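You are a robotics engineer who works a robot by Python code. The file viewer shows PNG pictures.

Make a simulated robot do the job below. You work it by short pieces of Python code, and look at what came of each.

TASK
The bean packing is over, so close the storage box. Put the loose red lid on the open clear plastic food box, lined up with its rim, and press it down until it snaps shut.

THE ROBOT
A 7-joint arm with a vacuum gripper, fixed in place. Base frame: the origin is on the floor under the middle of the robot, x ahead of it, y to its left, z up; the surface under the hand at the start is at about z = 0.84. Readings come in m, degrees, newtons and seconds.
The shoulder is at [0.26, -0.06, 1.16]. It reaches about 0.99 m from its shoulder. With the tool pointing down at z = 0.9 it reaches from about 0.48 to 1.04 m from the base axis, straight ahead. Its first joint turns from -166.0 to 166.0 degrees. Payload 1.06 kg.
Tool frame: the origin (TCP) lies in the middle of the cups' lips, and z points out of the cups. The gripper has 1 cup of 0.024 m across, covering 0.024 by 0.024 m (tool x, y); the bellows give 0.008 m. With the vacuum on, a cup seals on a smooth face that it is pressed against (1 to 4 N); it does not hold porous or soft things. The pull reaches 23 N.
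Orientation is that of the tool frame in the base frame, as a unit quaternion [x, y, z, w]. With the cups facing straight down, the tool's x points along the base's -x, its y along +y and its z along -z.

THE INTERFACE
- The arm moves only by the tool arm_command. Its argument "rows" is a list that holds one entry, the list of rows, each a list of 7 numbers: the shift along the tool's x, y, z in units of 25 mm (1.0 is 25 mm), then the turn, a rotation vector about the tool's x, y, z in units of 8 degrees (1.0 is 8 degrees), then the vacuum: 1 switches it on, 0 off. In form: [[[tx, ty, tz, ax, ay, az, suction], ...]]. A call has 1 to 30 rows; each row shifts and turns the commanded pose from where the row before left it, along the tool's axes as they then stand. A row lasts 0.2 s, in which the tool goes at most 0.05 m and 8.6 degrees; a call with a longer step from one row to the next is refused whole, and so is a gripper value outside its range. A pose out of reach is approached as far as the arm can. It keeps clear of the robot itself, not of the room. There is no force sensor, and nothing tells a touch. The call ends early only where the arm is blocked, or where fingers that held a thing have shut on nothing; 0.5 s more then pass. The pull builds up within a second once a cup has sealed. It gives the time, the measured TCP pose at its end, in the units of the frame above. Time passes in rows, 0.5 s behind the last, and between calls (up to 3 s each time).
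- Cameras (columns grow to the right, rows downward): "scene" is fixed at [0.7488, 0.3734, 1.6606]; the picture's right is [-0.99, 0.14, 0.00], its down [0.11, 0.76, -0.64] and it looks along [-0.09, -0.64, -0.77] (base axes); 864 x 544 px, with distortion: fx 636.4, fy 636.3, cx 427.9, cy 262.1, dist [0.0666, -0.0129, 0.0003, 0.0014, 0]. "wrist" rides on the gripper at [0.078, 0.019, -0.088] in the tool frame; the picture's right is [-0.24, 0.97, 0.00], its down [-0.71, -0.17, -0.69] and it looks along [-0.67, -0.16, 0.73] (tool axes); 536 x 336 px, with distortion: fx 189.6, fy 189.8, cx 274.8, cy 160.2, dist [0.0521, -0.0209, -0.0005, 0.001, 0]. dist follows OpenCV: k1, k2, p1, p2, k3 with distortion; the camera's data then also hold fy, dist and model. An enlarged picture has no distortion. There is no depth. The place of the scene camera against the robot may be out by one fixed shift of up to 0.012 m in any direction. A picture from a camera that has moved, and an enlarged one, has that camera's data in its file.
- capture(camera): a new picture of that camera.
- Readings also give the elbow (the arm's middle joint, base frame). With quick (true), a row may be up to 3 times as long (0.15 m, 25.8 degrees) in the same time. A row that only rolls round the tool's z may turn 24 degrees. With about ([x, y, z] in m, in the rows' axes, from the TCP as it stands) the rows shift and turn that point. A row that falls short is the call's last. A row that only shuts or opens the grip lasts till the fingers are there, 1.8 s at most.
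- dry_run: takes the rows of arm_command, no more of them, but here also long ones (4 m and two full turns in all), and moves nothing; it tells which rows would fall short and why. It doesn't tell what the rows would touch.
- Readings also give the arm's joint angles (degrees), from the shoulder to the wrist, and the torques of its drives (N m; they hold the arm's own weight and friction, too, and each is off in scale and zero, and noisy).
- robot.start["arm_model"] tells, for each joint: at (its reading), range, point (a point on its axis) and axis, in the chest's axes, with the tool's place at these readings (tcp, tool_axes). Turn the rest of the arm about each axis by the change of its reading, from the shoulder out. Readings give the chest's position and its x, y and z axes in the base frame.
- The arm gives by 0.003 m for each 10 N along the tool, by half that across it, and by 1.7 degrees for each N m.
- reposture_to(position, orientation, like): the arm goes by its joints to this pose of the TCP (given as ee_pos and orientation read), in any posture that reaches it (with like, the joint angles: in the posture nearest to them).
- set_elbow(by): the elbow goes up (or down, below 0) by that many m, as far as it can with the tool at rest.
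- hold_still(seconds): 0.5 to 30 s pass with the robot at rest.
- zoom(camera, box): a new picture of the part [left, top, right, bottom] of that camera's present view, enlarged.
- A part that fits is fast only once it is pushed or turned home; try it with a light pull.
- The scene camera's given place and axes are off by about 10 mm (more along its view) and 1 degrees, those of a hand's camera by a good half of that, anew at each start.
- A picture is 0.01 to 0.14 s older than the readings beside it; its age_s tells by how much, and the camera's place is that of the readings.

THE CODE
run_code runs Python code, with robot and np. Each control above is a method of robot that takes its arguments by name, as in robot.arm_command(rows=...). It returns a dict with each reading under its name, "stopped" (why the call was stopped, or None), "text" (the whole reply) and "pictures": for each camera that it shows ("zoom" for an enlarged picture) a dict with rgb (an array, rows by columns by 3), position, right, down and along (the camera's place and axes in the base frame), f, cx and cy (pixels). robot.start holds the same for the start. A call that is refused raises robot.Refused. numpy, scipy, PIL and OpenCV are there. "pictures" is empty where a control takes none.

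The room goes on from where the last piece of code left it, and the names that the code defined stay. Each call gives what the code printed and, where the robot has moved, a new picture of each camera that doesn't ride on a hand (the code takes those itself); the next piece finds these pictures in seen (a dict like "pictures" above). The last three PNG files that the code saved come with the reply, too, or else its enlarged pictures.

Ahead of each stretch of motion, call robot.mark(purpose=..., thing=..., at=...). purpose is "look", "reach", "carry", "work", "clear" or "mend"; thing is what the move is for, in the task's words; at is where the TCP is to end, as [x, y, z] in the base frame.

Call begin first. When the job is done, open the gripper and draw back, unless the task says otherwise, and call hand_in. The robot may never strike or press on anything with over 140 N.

Request:
begin()

```text
The code runs in /workdir/runs/start0.
t: 0.0
ee_pos: [0.5979, -0.3835, 1.1589]
orientation: [0.0, 1.0, 0.0, -0.001]
joint angles: [37.1, 14.9, 2.1, 112.6, -0.7, 52.6, -34.6]
joint torques: [1.32, -21.85, 0.31, -11.55, -0.7, 0.31, 0.0]
elbow: [0.3753, -0.1443, 1.5507]
chest position: [0.261, -0.0007, 1.1602]
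chest axes: [[1.0, -0.0002, -0.001], [0.0002, 1.0, 0.0007], [0.001, -0.0007, 1.0]]
at 0 s; pictures: scene
```

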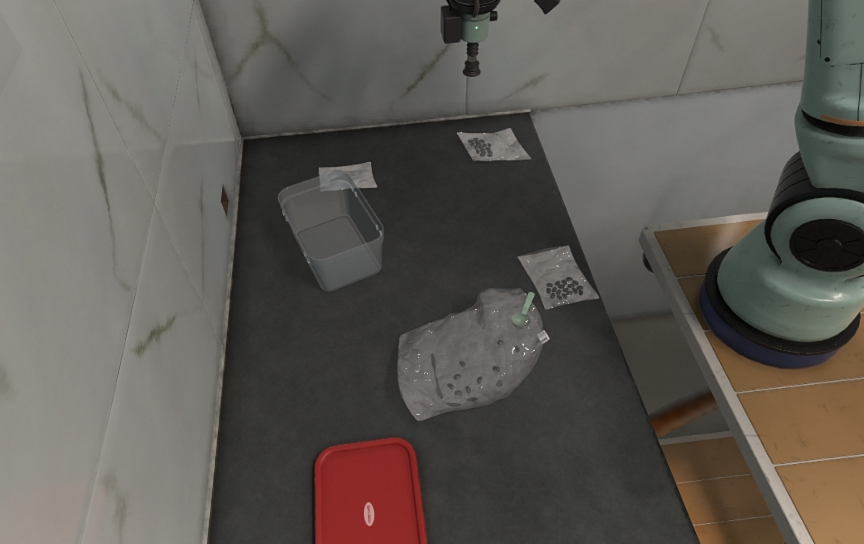

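```python
import numpy as np, cv2
from PIL import Image
print({k:v for k,v in robot.start.items() if k not in('pictures',)})
s=robot.start['pictures']['scene']
print({k:v for k,v in s.items() if k!='rgb'})
z1=robot.zoom(camera='scene',box=[260,155,410,305])
z2=robot.zoom(camera='scene',box=[290,420,450,544])
w=robot.capture(camera='wrist')
Image.fromarray(z1['pictures']['zoom']['rgb']).save('z1.png')
Image.fromarray(z2['pictures']['zoom']['rgb']).save('z2.png')
Image.fromarray(w['pictures']['wrist']['rgb']).save('w.png')
for p in (z1['pictures']['zoom'],z2['pictures']['zoom'],w['pictures']['wrist']):
    print(p['rgb'].shape,{k:v for k,v in p.items() if k!='rgb'})
```

```text
{'stopped': None, 'text': 't: 0.0\nee_pos: [0.5979, -0.3835, 1.1589]\norientation: [0.0, 1.0, 0.0, -0.001]\njoint angles: [37.1, 14.9, 2.1, 112.6, -0.7, 52.6, -34.6]\njoint torques: [1.32, -21.85, 0.31, -11.55, -0.7, 0.31, 0.0]\nelbow: [0.3753, -0.1443, 1.5507]\nchest position: [0.261, -0.0007, 1.1602]\nchest axes: [[1.0, -0.0002, -0.001], [0.0002, 1.0, 0.0007], [0.001, -0.0007, 1.0]]', 't': 0.0, 'ee_pos': [0.5979, -0.3835, 1.1589], 'orientation': [0.0, 1.0, 0.0, -0.001], 'joint angles': [37.1, 14.9, 2.1, 112.6, -0.7, 52.6, -34.6], 'joint torques': [1.32, -21.85, 0.31, -11.55, -0.7, 0.31, 0.0], 'elbow': [0.3753, -0.1443, 1.5507], 'chest position': [0.261, -0.0007, 1.1602], 'chest axes': [[1.0, -0.0002, -0.001], [0.0002, 1.0, 0.0007], [0.001, -0.0007, 1.0]], 'arm_model': {'at': [37.06, 14.86, 2.09, 112.59, -0.68, 52.55, -34.62], 'range': [[-164.0, 164.0], [-84.0, 118.0], [-147.0, 147.0], [2.0, 147.0], [-164.0, 164.0], [-115.0, 115.0], [-172.0, 172.0]], 'point': [[-0.001, -0.0593, -0.1494], [-0.0012, -0.0592, 0.0006], [0.0241, -0.0783, 0.1205], [0.1144, -0.1447, 0.3902], [0.2106, -0.2117, 0.3504], [0.3349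, -0.3803, 0.1991], [0.335, -0.3803, 0.1291]], 'axis': [[0.001, -0.0007, -1.0], [0.6026, 0.798, 0.0], [0.2037, -0.1539, 0.9669], [0.5741, 0.8187, 0.0094], [0.6539, -0.4516, -0.607], [0.5682, 0.8229, 0.0], [0.001, -0.0007, -1.0]], 'slides': [False, False, False, False, False, False, False], 'tcp': [0.3351, -0.3804, 0.0011], 'tool_axes': [[-1.0, 0.0002, -0.001], [0.0002, 1.0, -0.0007], [0.001, -0.0007, -1.0]]}}
{'position': array([0.7488, 0.3734, 1.6606]), 'right': array([-0.9903,  0.1387,  0.    ]), 'down': array([ 0.1063,  0.7594, -0.6418]), 'along': array([-0.089 , -0.6356, -0.7668]), 'f': 636.4, 'cx': 427.9, 'cy': 262.1, 'fy': 636.3, 'dist': array([ 0.0666, -0.0129,  0.0003,  0.0014,  0.    ]), 'model': 'radial', 'age_s': 0.083}
(544, 864, 3) {'position': array([0.7488, 0.3734, 1.6606]), 'right': array([-0.9903,  0.1387,  0.    ]), 'down': array([ 0.1063,  0.7594, -0.6418]), 'along': array([-0.089 , -0.6356, -0.7668]), 'f': 2310.6, 'cx': 768.2, 'cy': 388.1, 'age_s': 0.083}
(544, 864, 3) {'position': array([0.7488, 0.3734, 1.6606]), 'right': array([-0.9903,  0.1387,  0.    ]), 'down': array([ 0.1063,  0.7594, -0.6418]), 'along': array([-0.089 , -0.6356, -0.7668]), 'f': 2849.0, 'cx': 689.7, 'cy': -702.3, 'age_s': 0.083}
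(336, 536, 3) {'position': array([ 0.5197, -0.3632,  1.246 ]), 'right': array([2.360e-01, 9.718e-01, 8.000e-04]), 'down': array([ 0.7096, -0.173 ,  0.683 ]), 'along': array([ 0.6639, -0.1607, -0.7304]), 'f': 189.6, 'cx': 274.8, 'cy': 160.2, 'fy': 189.8, 'dist': array([ 0.0521, -0.0209, -0.0005,  0.001 ,  0.    ]), 'model': 'radial', 'age_s': 0.024}
at 0 s; pictures: z1.png, z2.png, w.png
```

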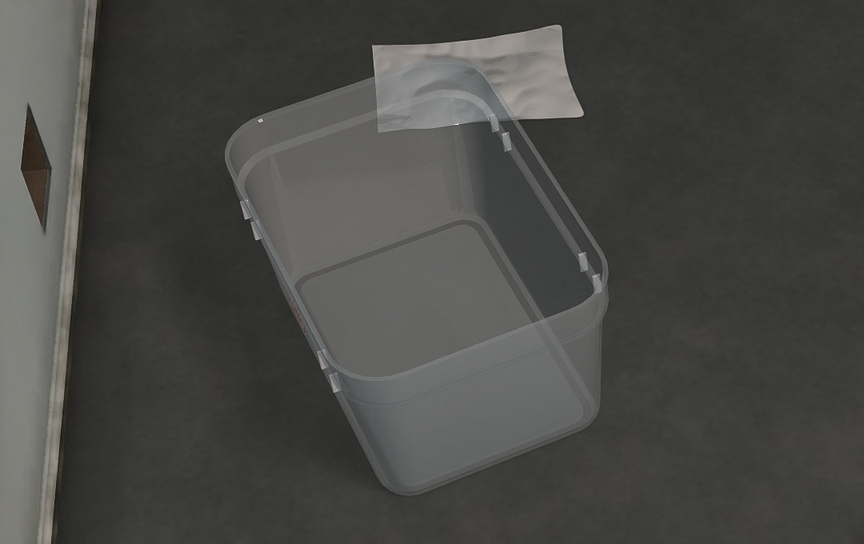

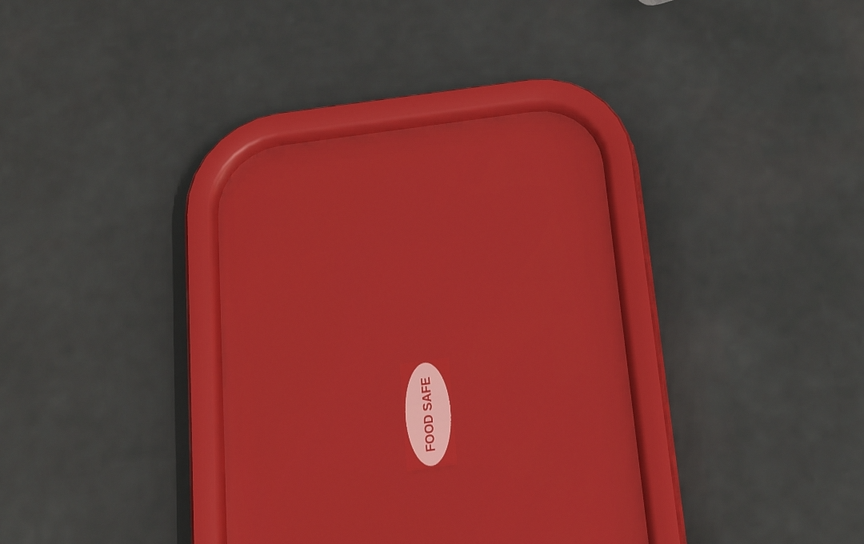

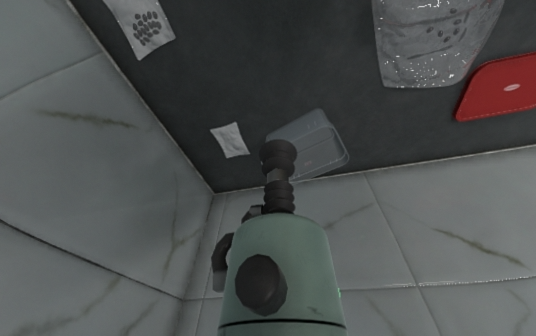

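```python
def ray(p,uv):
    uv=np.atleast_2d(np.array(uv,float))
    f=p['f'];fy=p.get('fy',f)
    if 'dist' in p and p['dist'] is not None:
        K=np.array([[f,0,p['cx']],[0,fy,p['cy']],[0,0,1]])
        xy=cv2.undistortPoints(uv.reshape(-1,1,2),K,np.array(p['dist'],float)).reshape(-1,2)
    else:
        xy=np.c_[(uv[:,0]-p['cx'])/f,(uv[:,1]-p['cy'])/fy]
    d=xy[:,:1]*np.array(p['right'])+xy[:,1:]*np.array(p['down'])+np.array(p['along'])
    return d/np.linalg.norm(d,axis=1,keepdims=True)
def onz(p,uv,z):
    d=ray(p,uv);o=np.array(p['position'])
    return o+d*((z-o[2])/d[:,2:3])
def proj(p,P):
    P=np.atleast_2d(P)-np.array(p['position'])
    c=np.c_[P@np.array(p['right']),P@np.array(p['down']),P@np.array(p['along'])]
    x=c[:,0]/c[:,2];y=c[:,1]/c[:,2]
    if 'dist' in p and p['dist'] is not None:
        k1,k2,p1,p2,k3=p['dist'];r2=x*x+y*y
        rad=1+k1*r2+k2*r2**2+k3*r2**3
        x,y=x*rad+2*p1*x*y+p2*(r2+2*x*x),y*rad+p1*(r2+2*y*y)+2*p2*x*y
    return np.c_[p['f']*x+p['cx'],p.get('fy',p['f'])*y+p['cy']]
def tri(obs):
    A=np.zeros((3,3));b=np.zeros(3)
    L=[]
    for p,uv in obs:
        d=ray(p,uv)[0];o=np.array(p['position'])
        M=np.eye(3)-np.outer(d,d);A+=M;b+=M@o;L.append((M,o))
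    X=np.linalg.solve(A,b)
    return X,[float(np.linalg.norm(M@(X-o))) for M,o in L]
def Z(cam,box,name=None):
    p=robot.zoom(camera=cam,box=[int(v) for v in box])['pictures']['zoom']
    if name: Image.fromarray(p['rgb']).save(name)
    return p
np.set_printoptions(precision=4,suppress=True)
S0=s; Zb0=z1['pictures']['zoom']; Zl0=z2['pictures']['zoom']; W0=w['pictures']['wrist']
Wb0=Z('wrist',[200,95,360,195],'a.png')
Wl0=Z('wrist',[416,45,536,130],'b.png')
Zc0=Z('scene',[420,0,540,90],'c.png')
for p in (Wb0,Wl0,Zc0): print(p['rgb'].shape,{k:v for k,v in p.items() if k!='rgb'})
print(onz(Zl0,[[428,414]],0.845), proj(Zc0,robot.start['ee_pos']))
```

```text
(332, 536, 3) {'position': array([ 0.5197, -0.3632,  1.246 ]), 'right': array([0.236 , 0.9718, 0.0008]), 'down': array([ 0.7096, -0.173 ,  0.683 ]), 'along': array([ 0.6639, -0.1607, -0.7304]), 'f': 632.6, 'cx': 251.3, 'cy': 215.7, 'age_s': 0.024}
(332, 536, 3) {'position': array([ 0.5197, -0.3632,  1.246 ]), 'right': array([0.236 , 0.9718, 0.0008]), 'down': array([ 0.7096, -0.173 ,  0.683 ]), 'along': array([ 0.6639, -0.1607, -0.7304]), 'f': 749.9, 'cx': -509.6, 'cy': 446.6, 'age_s': 0.024}
(544, 864, 3) {'position': array([0.7488, 0.3734, 1.6606]), 'right': array([-0.9903,  0.1387,  0.    ]), 'down': array([ 0.1063,  0.7594, -0.6418]), 'along': array([-0.089 , -0.6356, -0.7668]), 'f': 3912.0, 'cx': 114.5, 'cy': 1594.9, 'age_s': 0.083}
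[[0.7837 0.0924 0.845 ]] [[312.2948 398.7252]]
at 0 s; pictures: a.png, b.png, c.png
```

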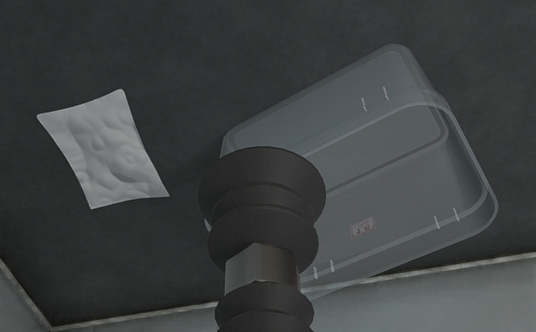

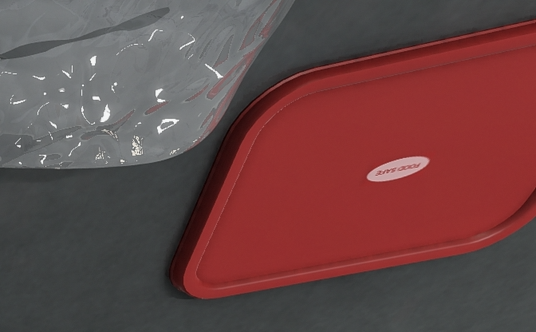

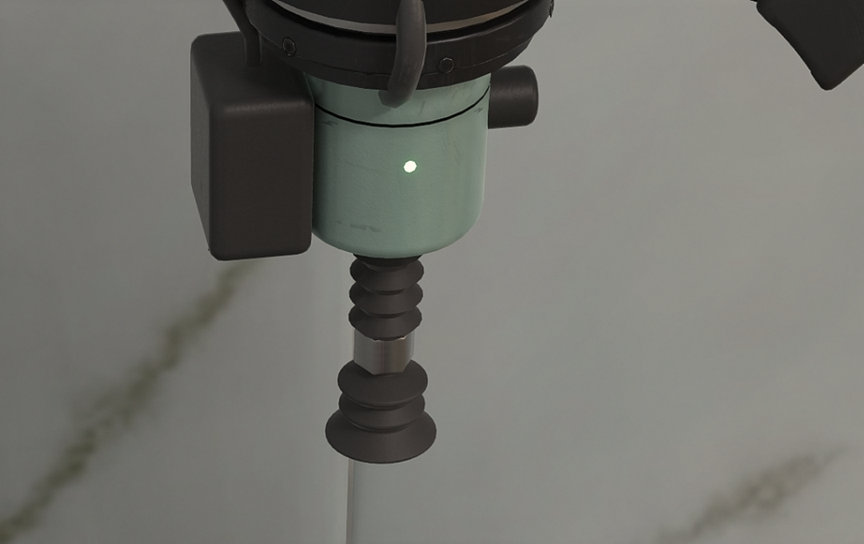

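```python
print(onz(Wl0,[[398,169]],0.845), proj(Wb0,robot.start['ee_pos']))
print(tri([(Wl0,[398,169]),(Zl0,[428,414])]))
# paper corners
for a,b in [((373,45),(92,209)),((378,131),(169,196)),((583,115),(123,89)),((560,25),(37,115))]:
    print(tri([(Zb0,a),(Wb0,b)]),onz(Zb0,a,0.84),onz(Wb0,b,0.84))
Zb1=Z('scene',[270,165,395,298],'a.png')
Zp=Z('scene',[430,100,570,180],'b.png')
Wp=Z('wrist',[85,0,205,75],'c.png')
```

```text
[[0.8001 0.0775 0.845 ]] [[244.1537 213.1084]]
(array([0.7933, 0.0857, 0.8395]), [0.010368563521606606, 0.010368563521606708])
(array([ 0.8317, -0.572 ,  0.8489]), [0.009024383323169738, 0.009024383323169361]) [[ 0.8277 -0.5701  0.84  ]] [[ 0.8482 -0.5853  0.84  ]]
(array([ 0.8316, -0.5042,  0.8504]), [0.009155700446133489, 0.00915570044613338]) [[ 0.8272 -0.504   0.84  ]] [[ 0.8497 -0.5154  0.84  ]]
(array([ 0.7287, -0.5048,  0.8469]), [0.009648842368693367, 0.009648842368693499]) [[ 0.7224 -0.5013  0.84  ]] [[ 0.7415 -0.5145  0.84  ]]
(array([ 0.7339, -0.5735,  0.8492]), [0.00935101099646928, 0.009351010996469226]) [[ 0.7285 -0.5723  0.84  ]] [[ 0.7475 -0.5868  0.84  ]]
at 0 s; pictures: a.png, b.png, c.png
```

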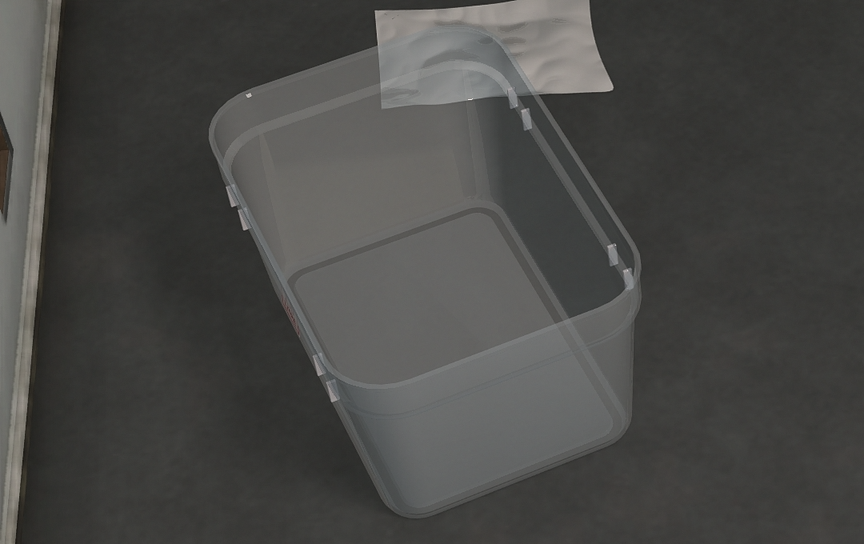

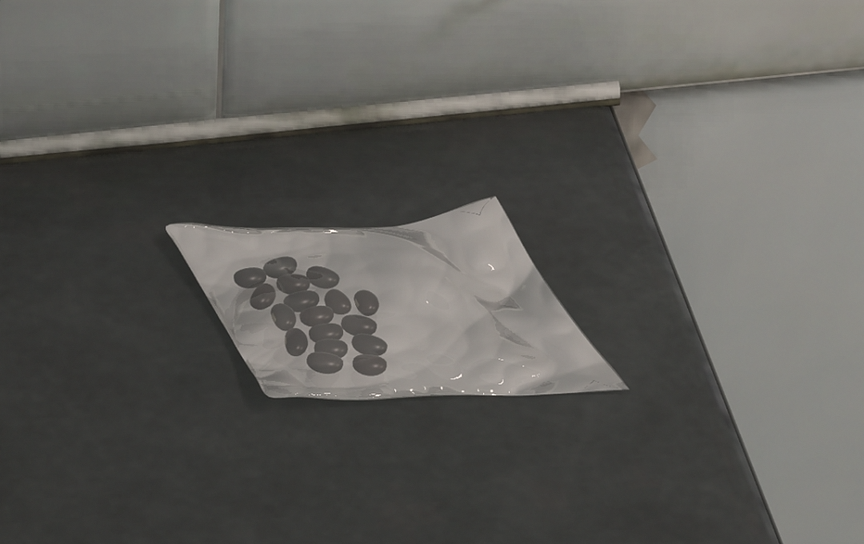

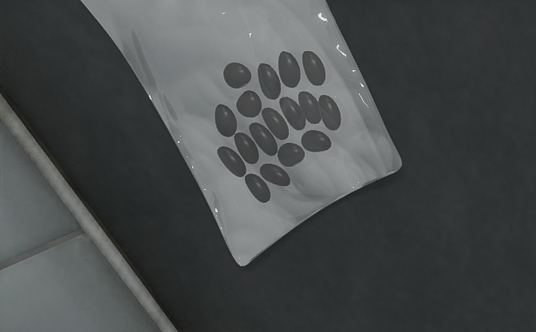

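```python
import time,pickle
from scipy.spatial.transform import Rotation as Rot
def mosaic(cam,scale,region=None):
    base=robot.capture(camera=cam); b=base['pictures'][cam]
    H,W=b['rgb'].shape[:2]
    if region is None: region=[0,0,W,H]
    tw,th=W/scale,H/scale
    nx=max(1,int(np.ceil((region[2]-region[0]-tw)/(tw*0.88)))+1); ny=max(1,int(np.ceil((region[3]-region[1]-th)/(th*0.85)))+1)
    F=b['f']*scale; CX=b['cx']*scale; CY=b['cy']*scale
    out=np.zeros((int(H*scale),int(W*scale),3),np.float32); wt=np.zeros(out.shape[:2],np.float32)
    for y0 in np.linspace(region[1],max(region[1],region[3]-th),ny):
        for x0 in np.linspace(region[0],max(region[0],region[2]-tw),nx):
            p=Z(cam,[x0,y0,min(W,x0+tw+0.5),min(H,y0+th+0.5)])
            k=F/p['f']; M=np.array([[k,0,CX-k*p['cx']],[0,k,CY-k*p['cy']]])
            h,w_=p['rgb'].shape[:2]
            wy=np.minimum(np.arange(h),np.arange(h)[::-1]);wx=np.minimum(np.arange(w_),np.arange(w_)[::-1])
            ww=np.clip(np.minimum(wy[:,None],wx[None,:])-1,0,40).astype(np.float32)
            a=cv2.warpAffine(p['rgb'],M,out.shape[1::-1],flags=cv2.INTER_CUBIC).astype(np.float32)
            m=cv2.warpAffine(ww,M,out.shape[1::-1])
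            out+=a*m[...,None];wt+=m
    out=(out/np.maximum(wt,1e-6)[...,None]).clip(0,255).astype(np.uint8)
    r={k:np.array(b[k]) for k in('position','right','down','along')}
    r.update(rgb=out,f=F,cx=CX,cy=CY,cam=cam,ee=np.array(base.get('ee_pos',cur['ee_pos'])),q=np.array(base.get('orientation',cur['orientation'])))
    return r
cur=robot.start
t=time.time()
MW0=mosaic('wrist',5,[60,0,536,230]);print(time.time()-t)
MS0=mosaic('scene',5,[200,0,640,544]);print(time.time()-t)
Image.fromarray(MW0['rgb']).resize((1340,840)).save('a.png')
Image.fromarray(MS0['rgb'][:,1000:3200]).resize((1100,1360)).save('b.png')
print(robot.capture(camera='wrist')['text'])
```

```text
8.83112621307373
26.51882767677307
taken
at 0 s; pictures: a.png, b.png
```

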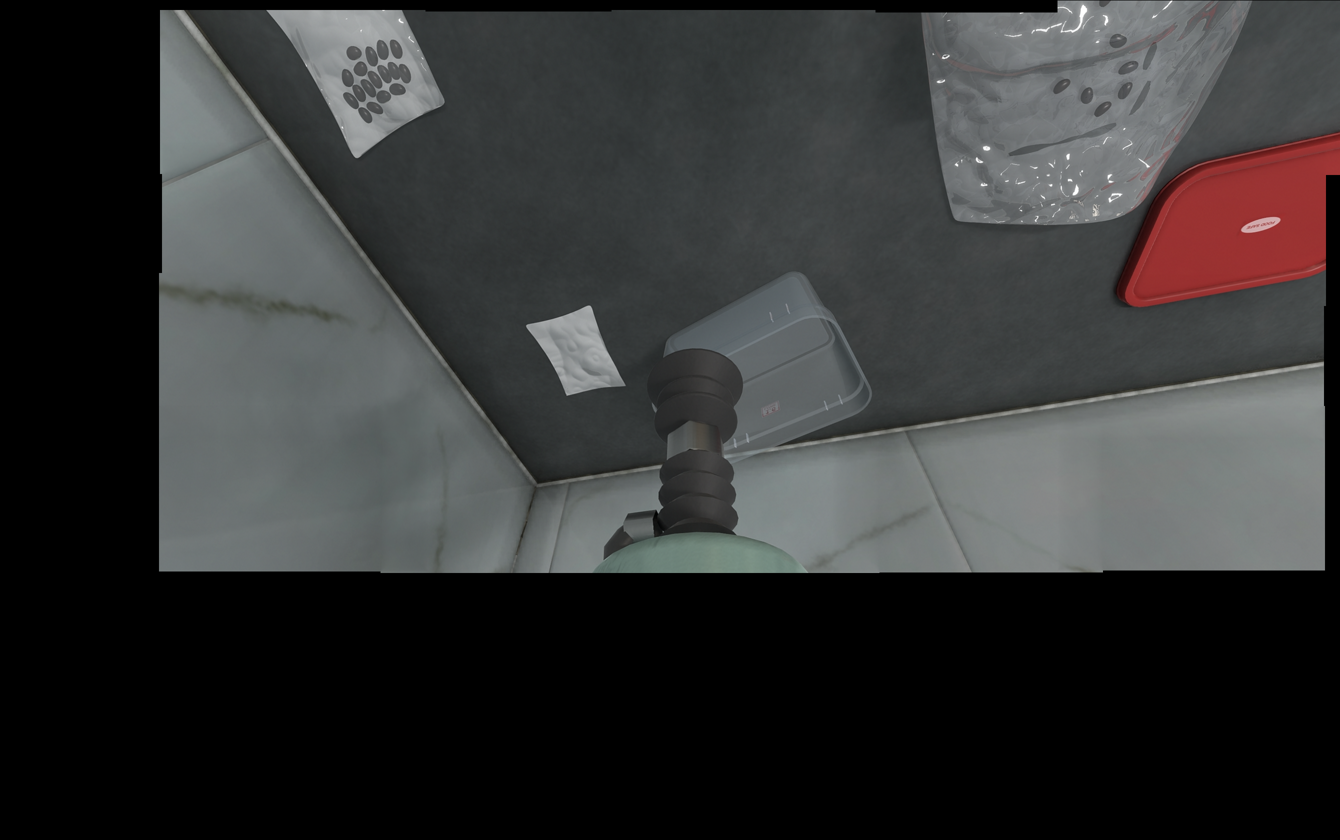

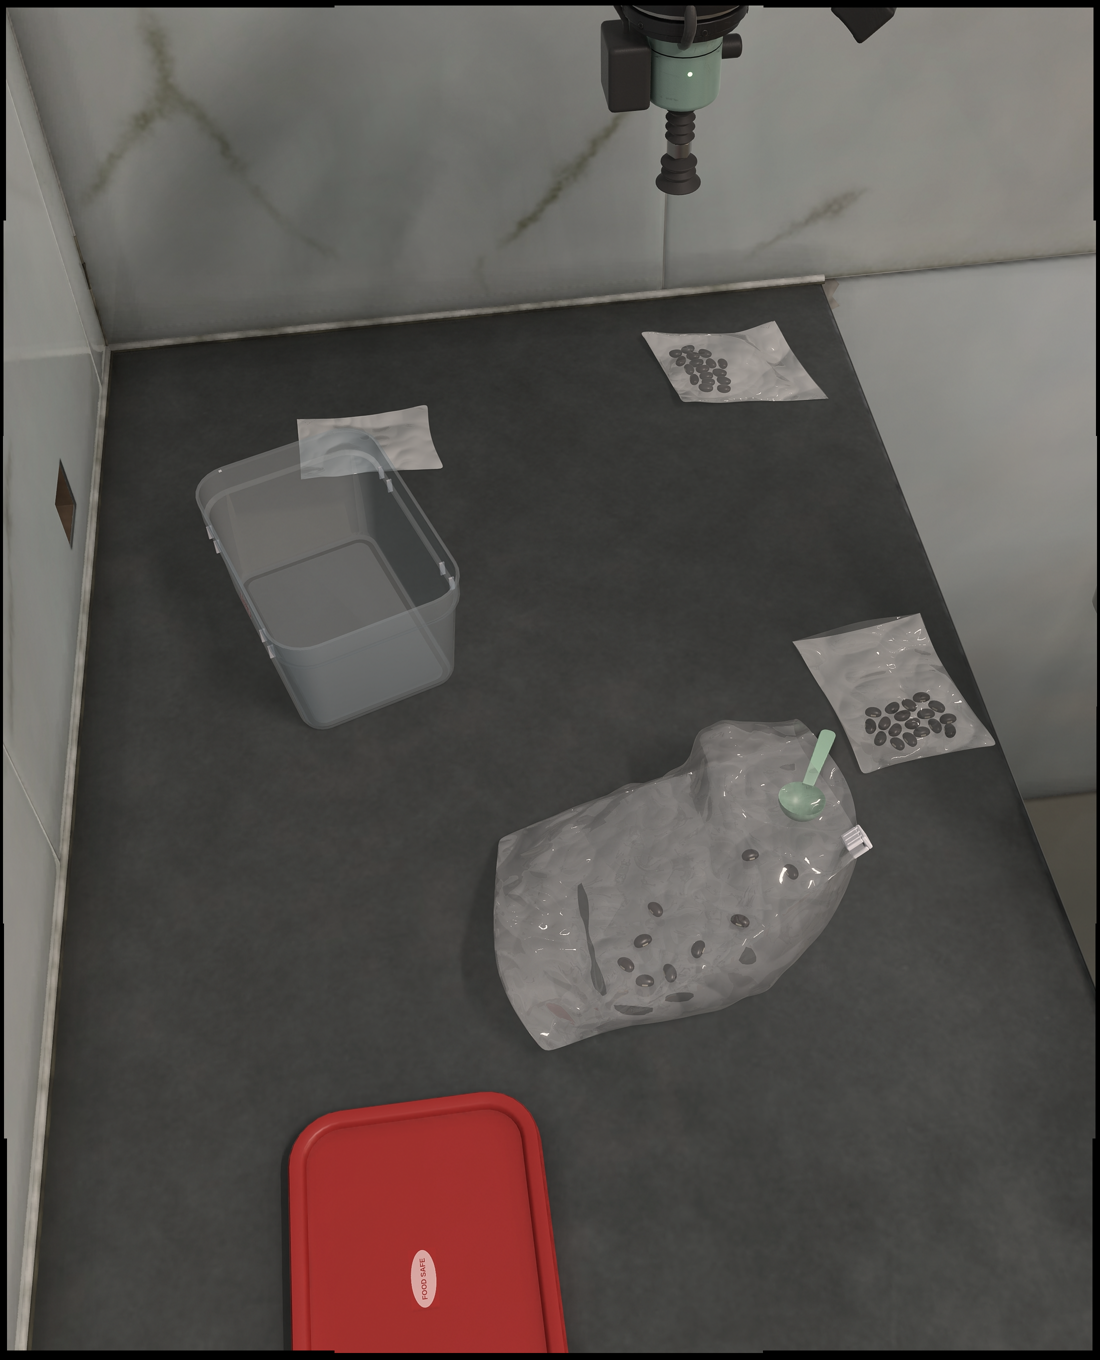

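```python
R0=Rot.from_quat([0,1,0,0])
def Ryaw(d): return Rot.from_euler('z',d,degrees=True)*R0
cmd={'p':np.array(cur['ee_pos']),'R':Rot.from_quat(cur['orientation'])}
def rows_for(poses,suc,start=None):
    p,R=(cmd['p'],cmd['R']) if start is None else start
    rows=[]
    for i,(p2,R2) in enumerate(poses):
        t=R.inv().apply(p2-p)/0.025
        a=np.degrees((R.inv()*R2).as_rotvec())/8
        rows.append([*map(float,t),*map(float,a),float(suc[i] if hasattr(suc,'__len__') else suc)])
        p,R=p2,R2
    return rows
def ease(n):
    v=np.minimum(np.minimum(np.arange(1,n+1),np.arange(n,0,-1)),2.5).astype(float)
    return np.cumsum(v)/v.sum()
def line(p2,R2,n,start=None,sm=True):
    p,R=(cmd['p'],cmd['R']) if start is None else start
    rv=(R.inv()*R2).as_rotvec()
    return [(p+(np.array(p2)-p)*u,R*Rot.from_rotvec(rv*u)) for u in (ease(n) if sm else np.arange(1,n+1)/n)]
log=[]
def run(poses,suc):
    global cur
    r=robot.arm_command(rows=[rows_for(poses,suc)])
    cmd['p'],cmd['R']=poses[-1]
    cur=r; log.append((cmd['p'].copy(),r))
    print(r['text']); print('cmd',cmd['p'],'stopped',r['stopped'])
    return r
print(robot.dry_run(rows=[rows_for([(np.array([0.68,-0.2,1.075]),R0),(np.array([0.80,0.08,0.93]),R0),(np.array([0.80,0.08,0.84]),R0),(np.array([0.85,-0.31,1.0]),Ryaw(-17)),(np.array([0.85,-0.31,0.92]),Ryaw(-17))],0)])['text'])
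robot.mark(purpose='reach',thing='red lid',at=[0.80,0.08,0.845])
r=run(line([0.68,-0.2,1.075],R0,8),0)
MW1=mosaic('wrist',5,[0,0,536,240])
MS1=mosaic('scene',5,[330,60,500,200])
Image.fromarray(MW1['rgb'][:1200]).resize((1340,600)).save('a.png')
Image.fromarray(MS1['rgb'][300:1000,1650:2500]).save('b.png')
```

```text
every row is in reach
t: 2.9
ee_pos: [0.6772, -0.198, 1.0765]
orientation: [0.0, 1.0, 0.001, -0.001]
joint angles: [15.3, 19.0, 7.1, 122.7, -3.6, 38.6, -5.8]
joint torques: [1.36, -22.27, 0.65, -9.56, -0.46, 0.4, -0.04]
elbow: [0.4252, -0.1023, 1.5381]
joints allow a turn about the tool's z of: [240.0, -220.0]
chest position: [0.261, -0.0003, 1.1602]
chest axes: [[1.0, 0.0, -0.0011], [0.0, 1.0, 0.0004], [0.0011, -0.0004, 1.0]]
cmd [ 0.68  -0.2    1.075] stopped None
at 3 s; pictures: scene, a.png, b.png
```

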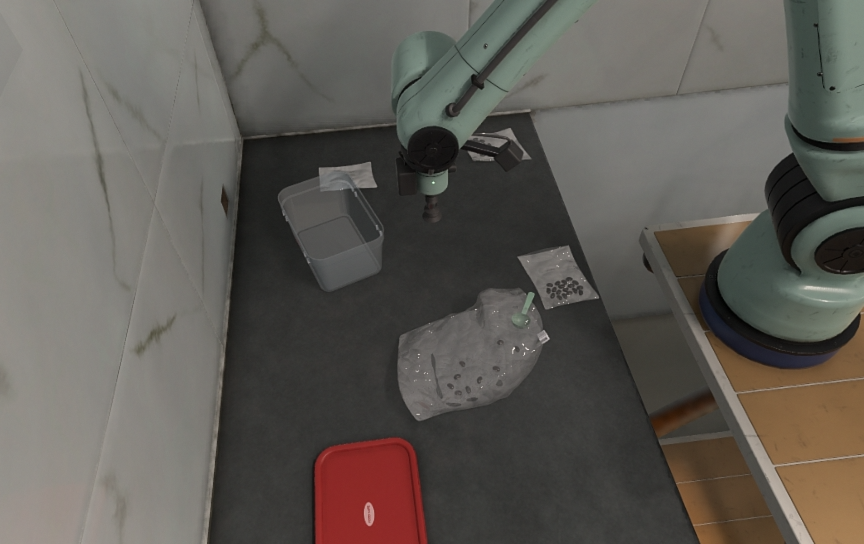

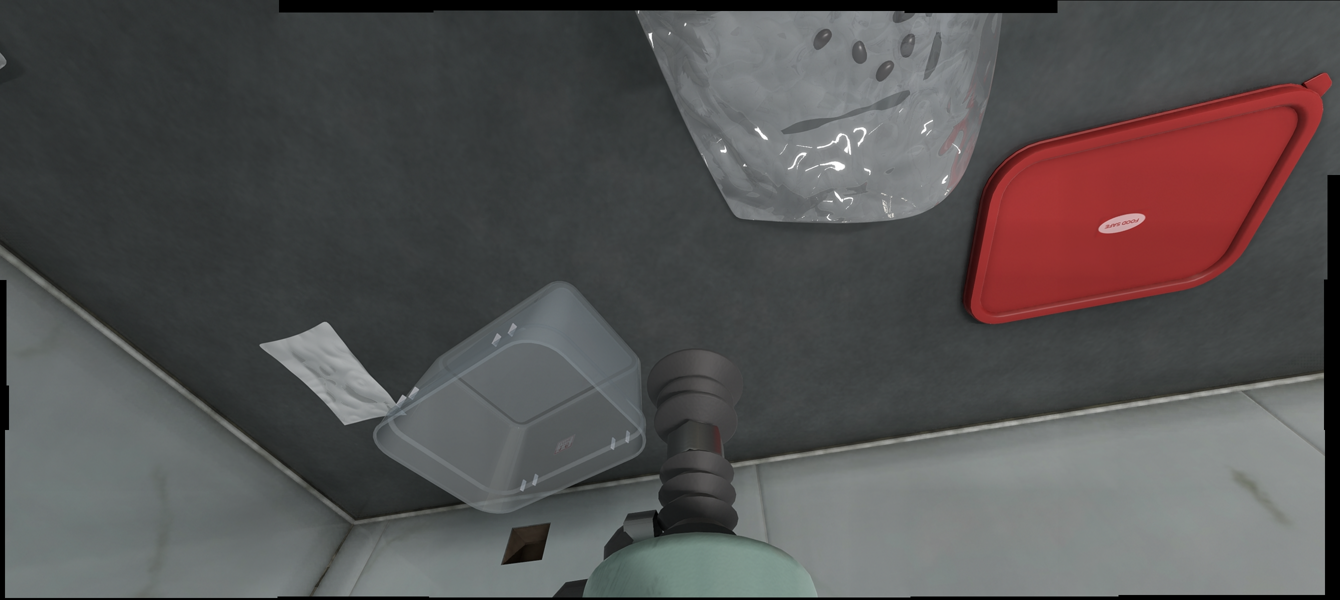

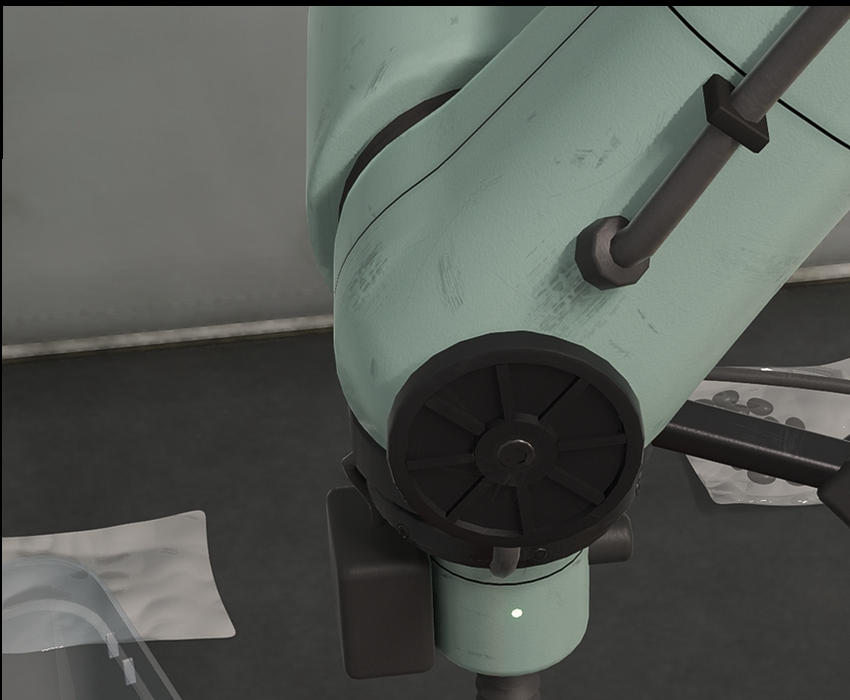

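```python
MS1=mosaic('scene',5,[350,140,520,245])
for M in (MW0,MW1):
    R=Rot.from_quat(M['q'])
    print(M['ee'],M['q'],M['position'],R.inv().apply(M['position']-M['ee']),R.inv().apply(M['right']),R.inv().apply(M['down']),R.inv().apply(M['along']))
def crop(M,box,k=2,name=None,gain=1.0,pts=None,grid=50,curves=None,auto=False):
    x0,y0,x1,y1=[int(v) for v in box]
    A=np.array([[k,0,-x0*k],[0,k,-y0*k]],float)
    im=cv2.warpAffine(M['rgb'],A,(int((x1-x0)*k),int((y1-y0)*k)),flags=cv2.INTER_CUBIC)
    if auto:
        lo,hi=np.percentile(im,[1,97]); im=(im-lo)/(hi-lo)*235+10
    im=np.ascontiguousarray((im*gain).clip(0,255).astype(np.uint8))
    if grid:
        for x in range((x0//grid+1)*grid,x1,grid):
            cv2.line(im,(int((x-x0)*k),0),(int((x-x0)*k),8),(255,255,0),1);cv2.putText(im,str(x),(int((x-x0)*k)-15,20),0,0.38,(255,255,0),1)
        for y in range((y0//grid+1)*grid,y1,grid):
            cv2.line(im,(0,int((y-y0)*k)),(8,int((y-y0)*k)),(255,255,0),1);cv2.putText(im,str(y),(10,int((y-y0)*k)+4),0,0.38,(255,255,0),1)
    if pts is not None:
        for u,v in pts: cv2.circle(im,(int(round((u-x0)*k*16)),int(round((v-y0)*k*16))),24,(0,255,0),-1,cv2.LINE_AA,4)
    if curves is not None:
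        cols=[(0,255,0),(255,255,0),(0,255,255),(255,0,255),(255,128,0)]
        for i,c in enumerate(curves):
            for u,v in c: 
                if abs(u)<1e5 and abs(v)<1e5: cv2.circle(im,(int(round((u-x0)*k*16)),int(round((v-y0)*k*16))),14,cols[i%5],-1,cv2.LINE_AA,4)
    if name: Image.fromarray(im).save(name)
    return im
crop(MW1,[720,540,1320,1050],2,'a.png',auto=True)
crop(MS0,[1360,820,1960,1480],2,'b.png',auto=True)
crop(MW0,[1280,520,1780,950],2.5,'c.png',auto=True);
```

```text
[ 0.5979 -0.3835  1.1589] [ 0.     1.     0.    -0.001] [ 0.5197 -0.3632  1.246 ] [ 0.0784  0.0203 -0.0869] [-0.236   0.9718 -0.0013] [-0.7082 -0.173  -0.6844] [-0.6654 -0.1607  0.7291]
[ 0.6772 -0.198   1.0765] [ 0.     1.     0.001 -0.001] [ 0.5993 -0.1781  1.1654] [ 0.0781  0.0201 -0.0887] [-0.2352  0.972   0.0022] [-0.707  -0.1695 -0.6866] [-0.667 -0.163  0.727]
at 3 s; pictures: a.png, b.png, c.png
```

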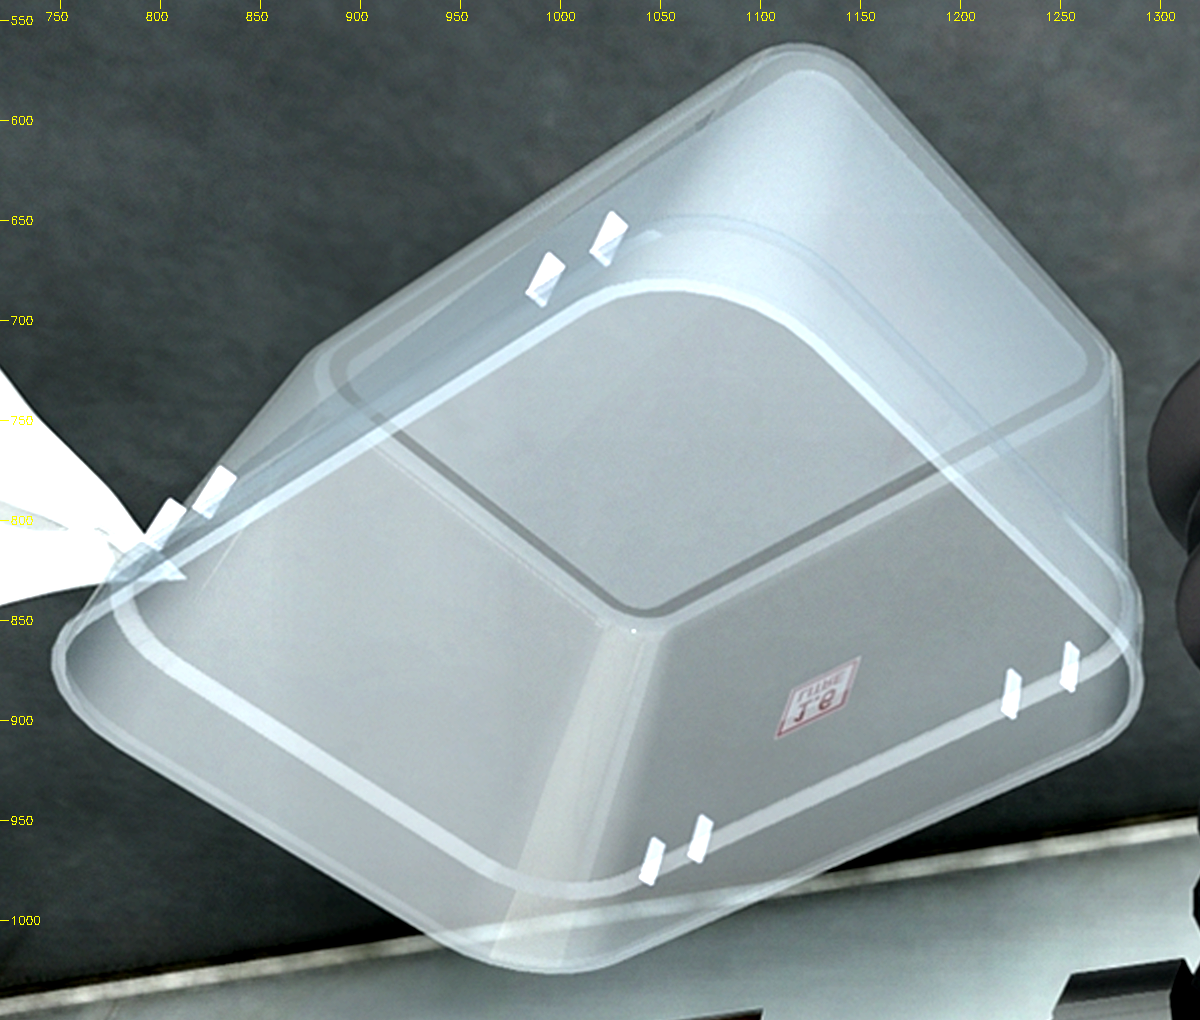

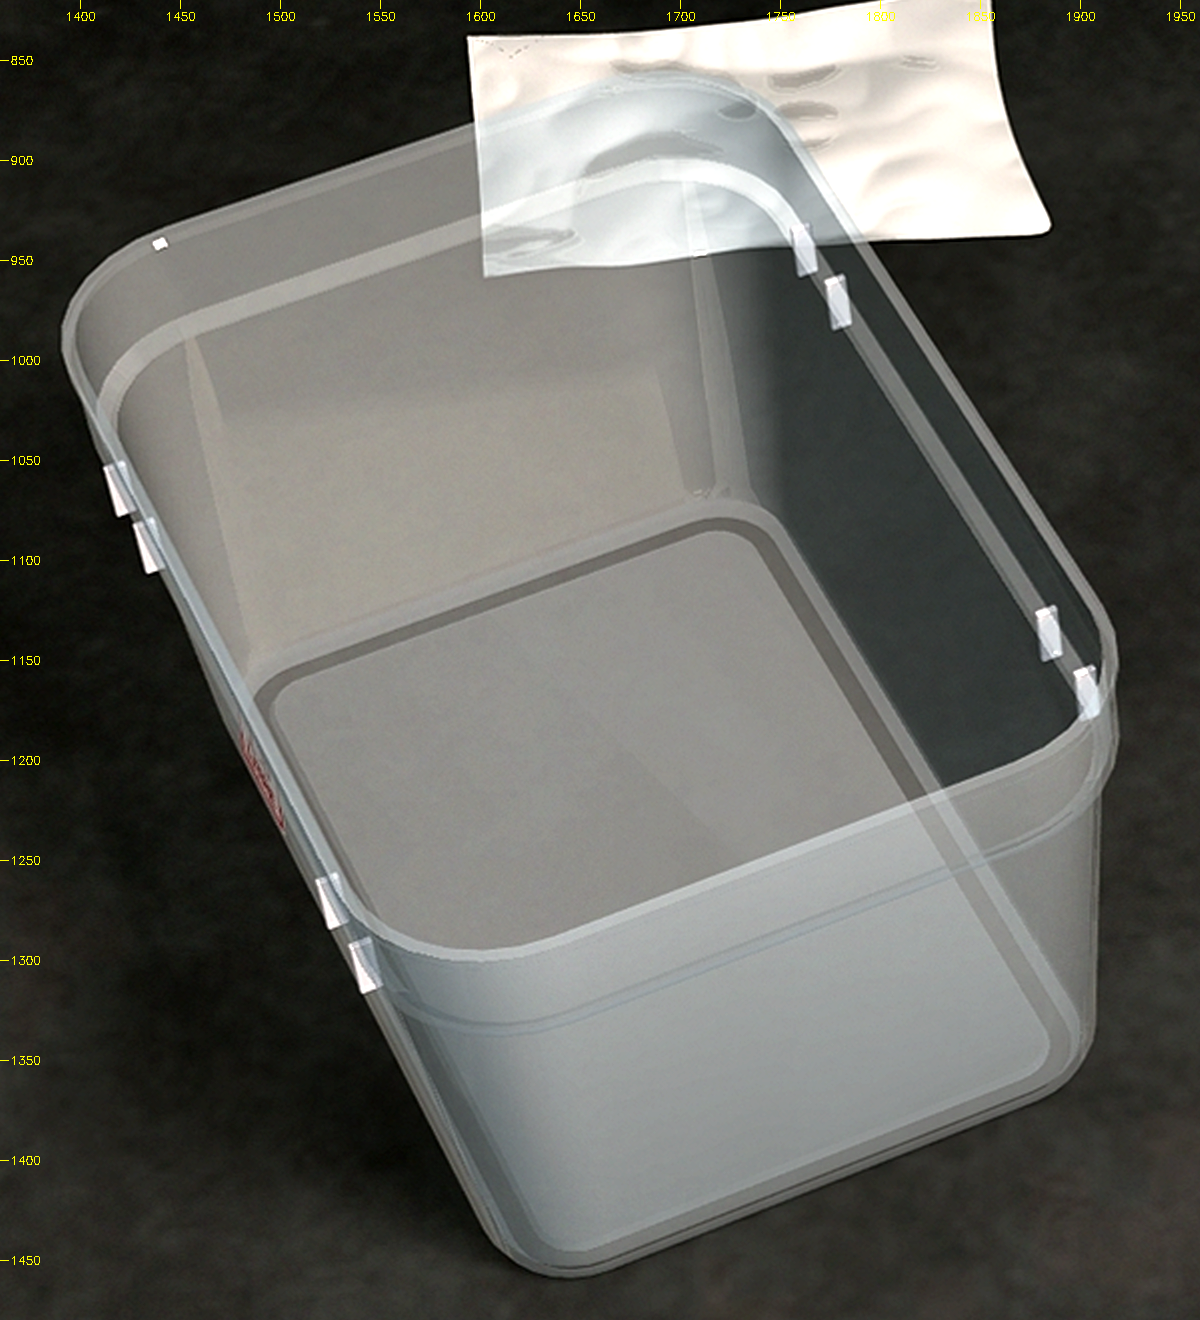

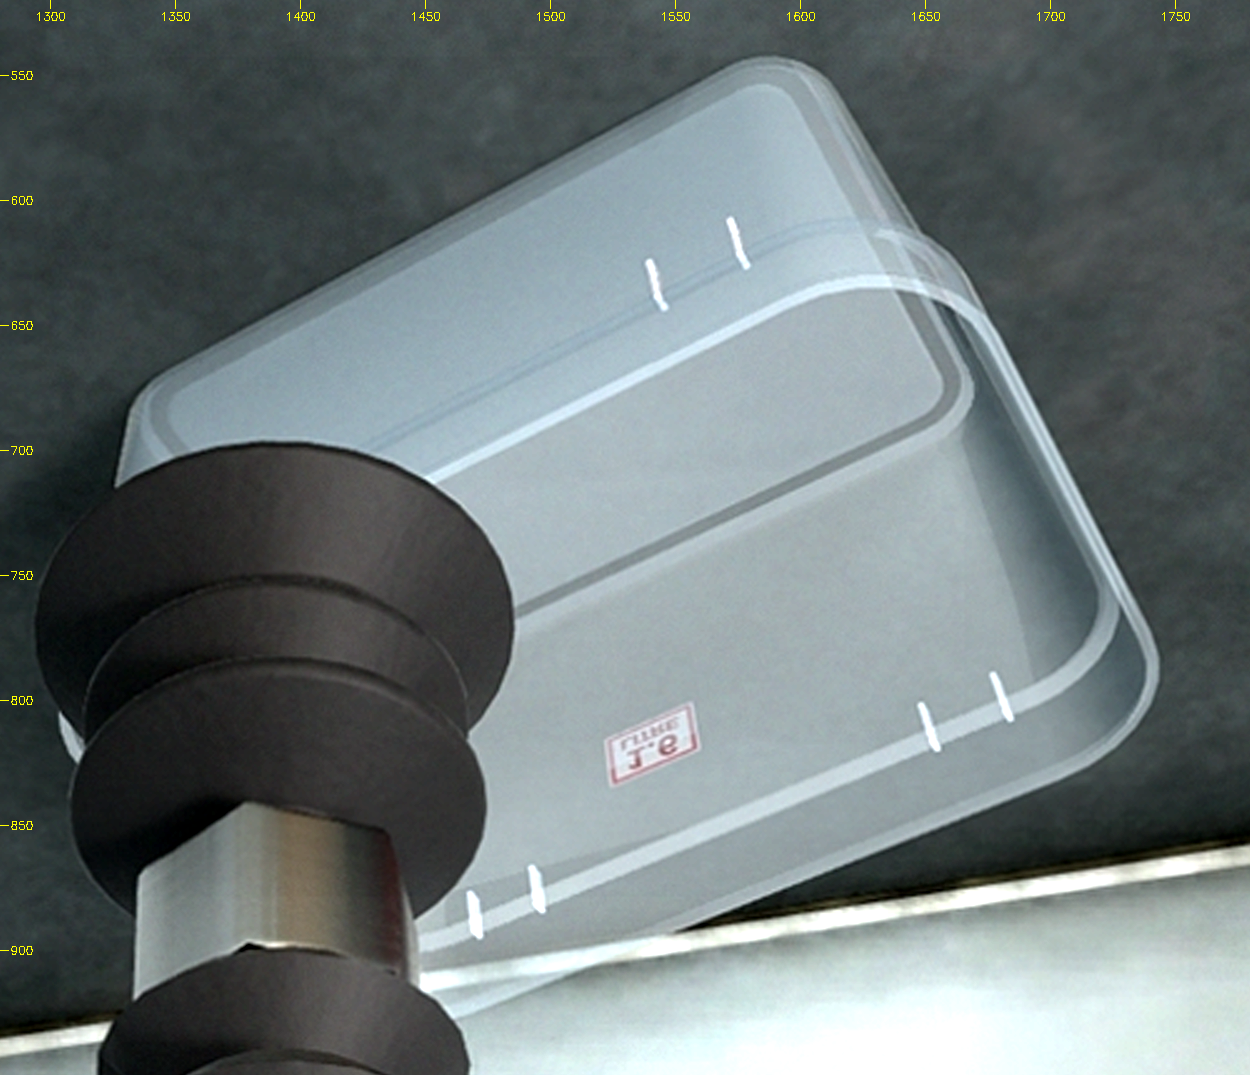

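```python
def sheet(items,name,r=30,k=5,cols=4):
    ims=[]
    for lab,M,uv in items:
        x,y=int(round(uv[0])),int(round(uv[1]))
        im=crop(M,[x-r,y-r,x+r,y+r],k,grid=10 if r<=30 else 20,pts=[uv],auto=True)
        cv2.putText(im,lab,(60,im.shape[0]-6),0,0.5,(0,255,255),1); ims.append(im)
    while len(ims)%cols: ims.append(np.zeros_like(ims[0]))
    Image.fromarray(np.vstack([np.hstack(ims[i:i+cols]) for i in range(0,len(ims),cols)])).save(name)
F={}
def add(view,name,uv): F.setdefault(name,{})[view]=np.array(uv,float)
for n,uv in zip('n1 n2 n3 f0 f1 f2 f3'.split(),[(214,491),(545,279),(608,238),(652,861),(700,838),(1011,693),(1070,666)]): add('W1',n,np.array(uv)/2+[720,540])
for n,uv in zip('n0 n1 n2 n3 f0 f1 f2 f3'.split(),[(803,249),(838,301),(1048,633),(1086,692),(118,489),(148,545),(330,901),(362,965)]): add('S',n,np.array(uv)/2+[1360,820])
for n,uv in zip('n2 n3 f0 f1 f2 f3'.split(),[(657,285),(738,243),(475,914),(537,889),(930,727),(1002,697)]): add('W0',n,np.array(uv)/2.5+[1280,520])
G={'pa':{'S':(1594,838),'W0':(1134,791),'W1':(690,849)},
'pb':{'S':(1602,958),'W0':(1251,771),'W1':(813,829)},
'pc':{'S':(1885,935),'W0':(1180,611),'W1':(654,644)},
'pd':{'S':(1854,811),'W0':(1053,650),'W1':(520,691)},
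'lab':{'S':(1847,2557),'W0':(2521,450),'W1':(2244,447)},
'b1':{'S':(2310,1818),'W0':(2234,82)},
'b2':{'S':(2286,1882),'W0':(2123,172),'W1':(1645,78)},
'b3':{'S':(2252,1928),'W0':(2174,190),'W1':(1718,103)},
'b4':{'S':(2290,1962),'W0':(2206,216),'W1':(1769,141)},
'b5':{'S':(2340,1945),'W0':(2251,181),'W1':(1815,90)},
'sa':{'S':(2284,665),'W0':(714,315)},
'sb':{'S':(2362,802),'W0':(888,207)}}
V={'S':MS0,'W0':MW0,'W1':MW1}
sheet([(n+' '+v,V[v],G[n][v]) for v in V for n in ['pa','pb','pc','pd']],'a.png')
a=crop(MS0,[2100,1650,2700,2100],1.5,auto=True); b=crop(MW0,[2000,0,2450,340],2,auto=True)
Image.fromarray(np.vstack([a,b])).save('b.png')
a=crop(MS0,[2280,100,2440,420],3,auto=True,grid=20); b=crop(MS1,[2080,850,2240,1170],3,auto=True,grid=20)
Image.fromarray(np.hstack([a,b])).save('c.png')
```

```text
at 3 s; pictures: a.png, b.png, c.png
```

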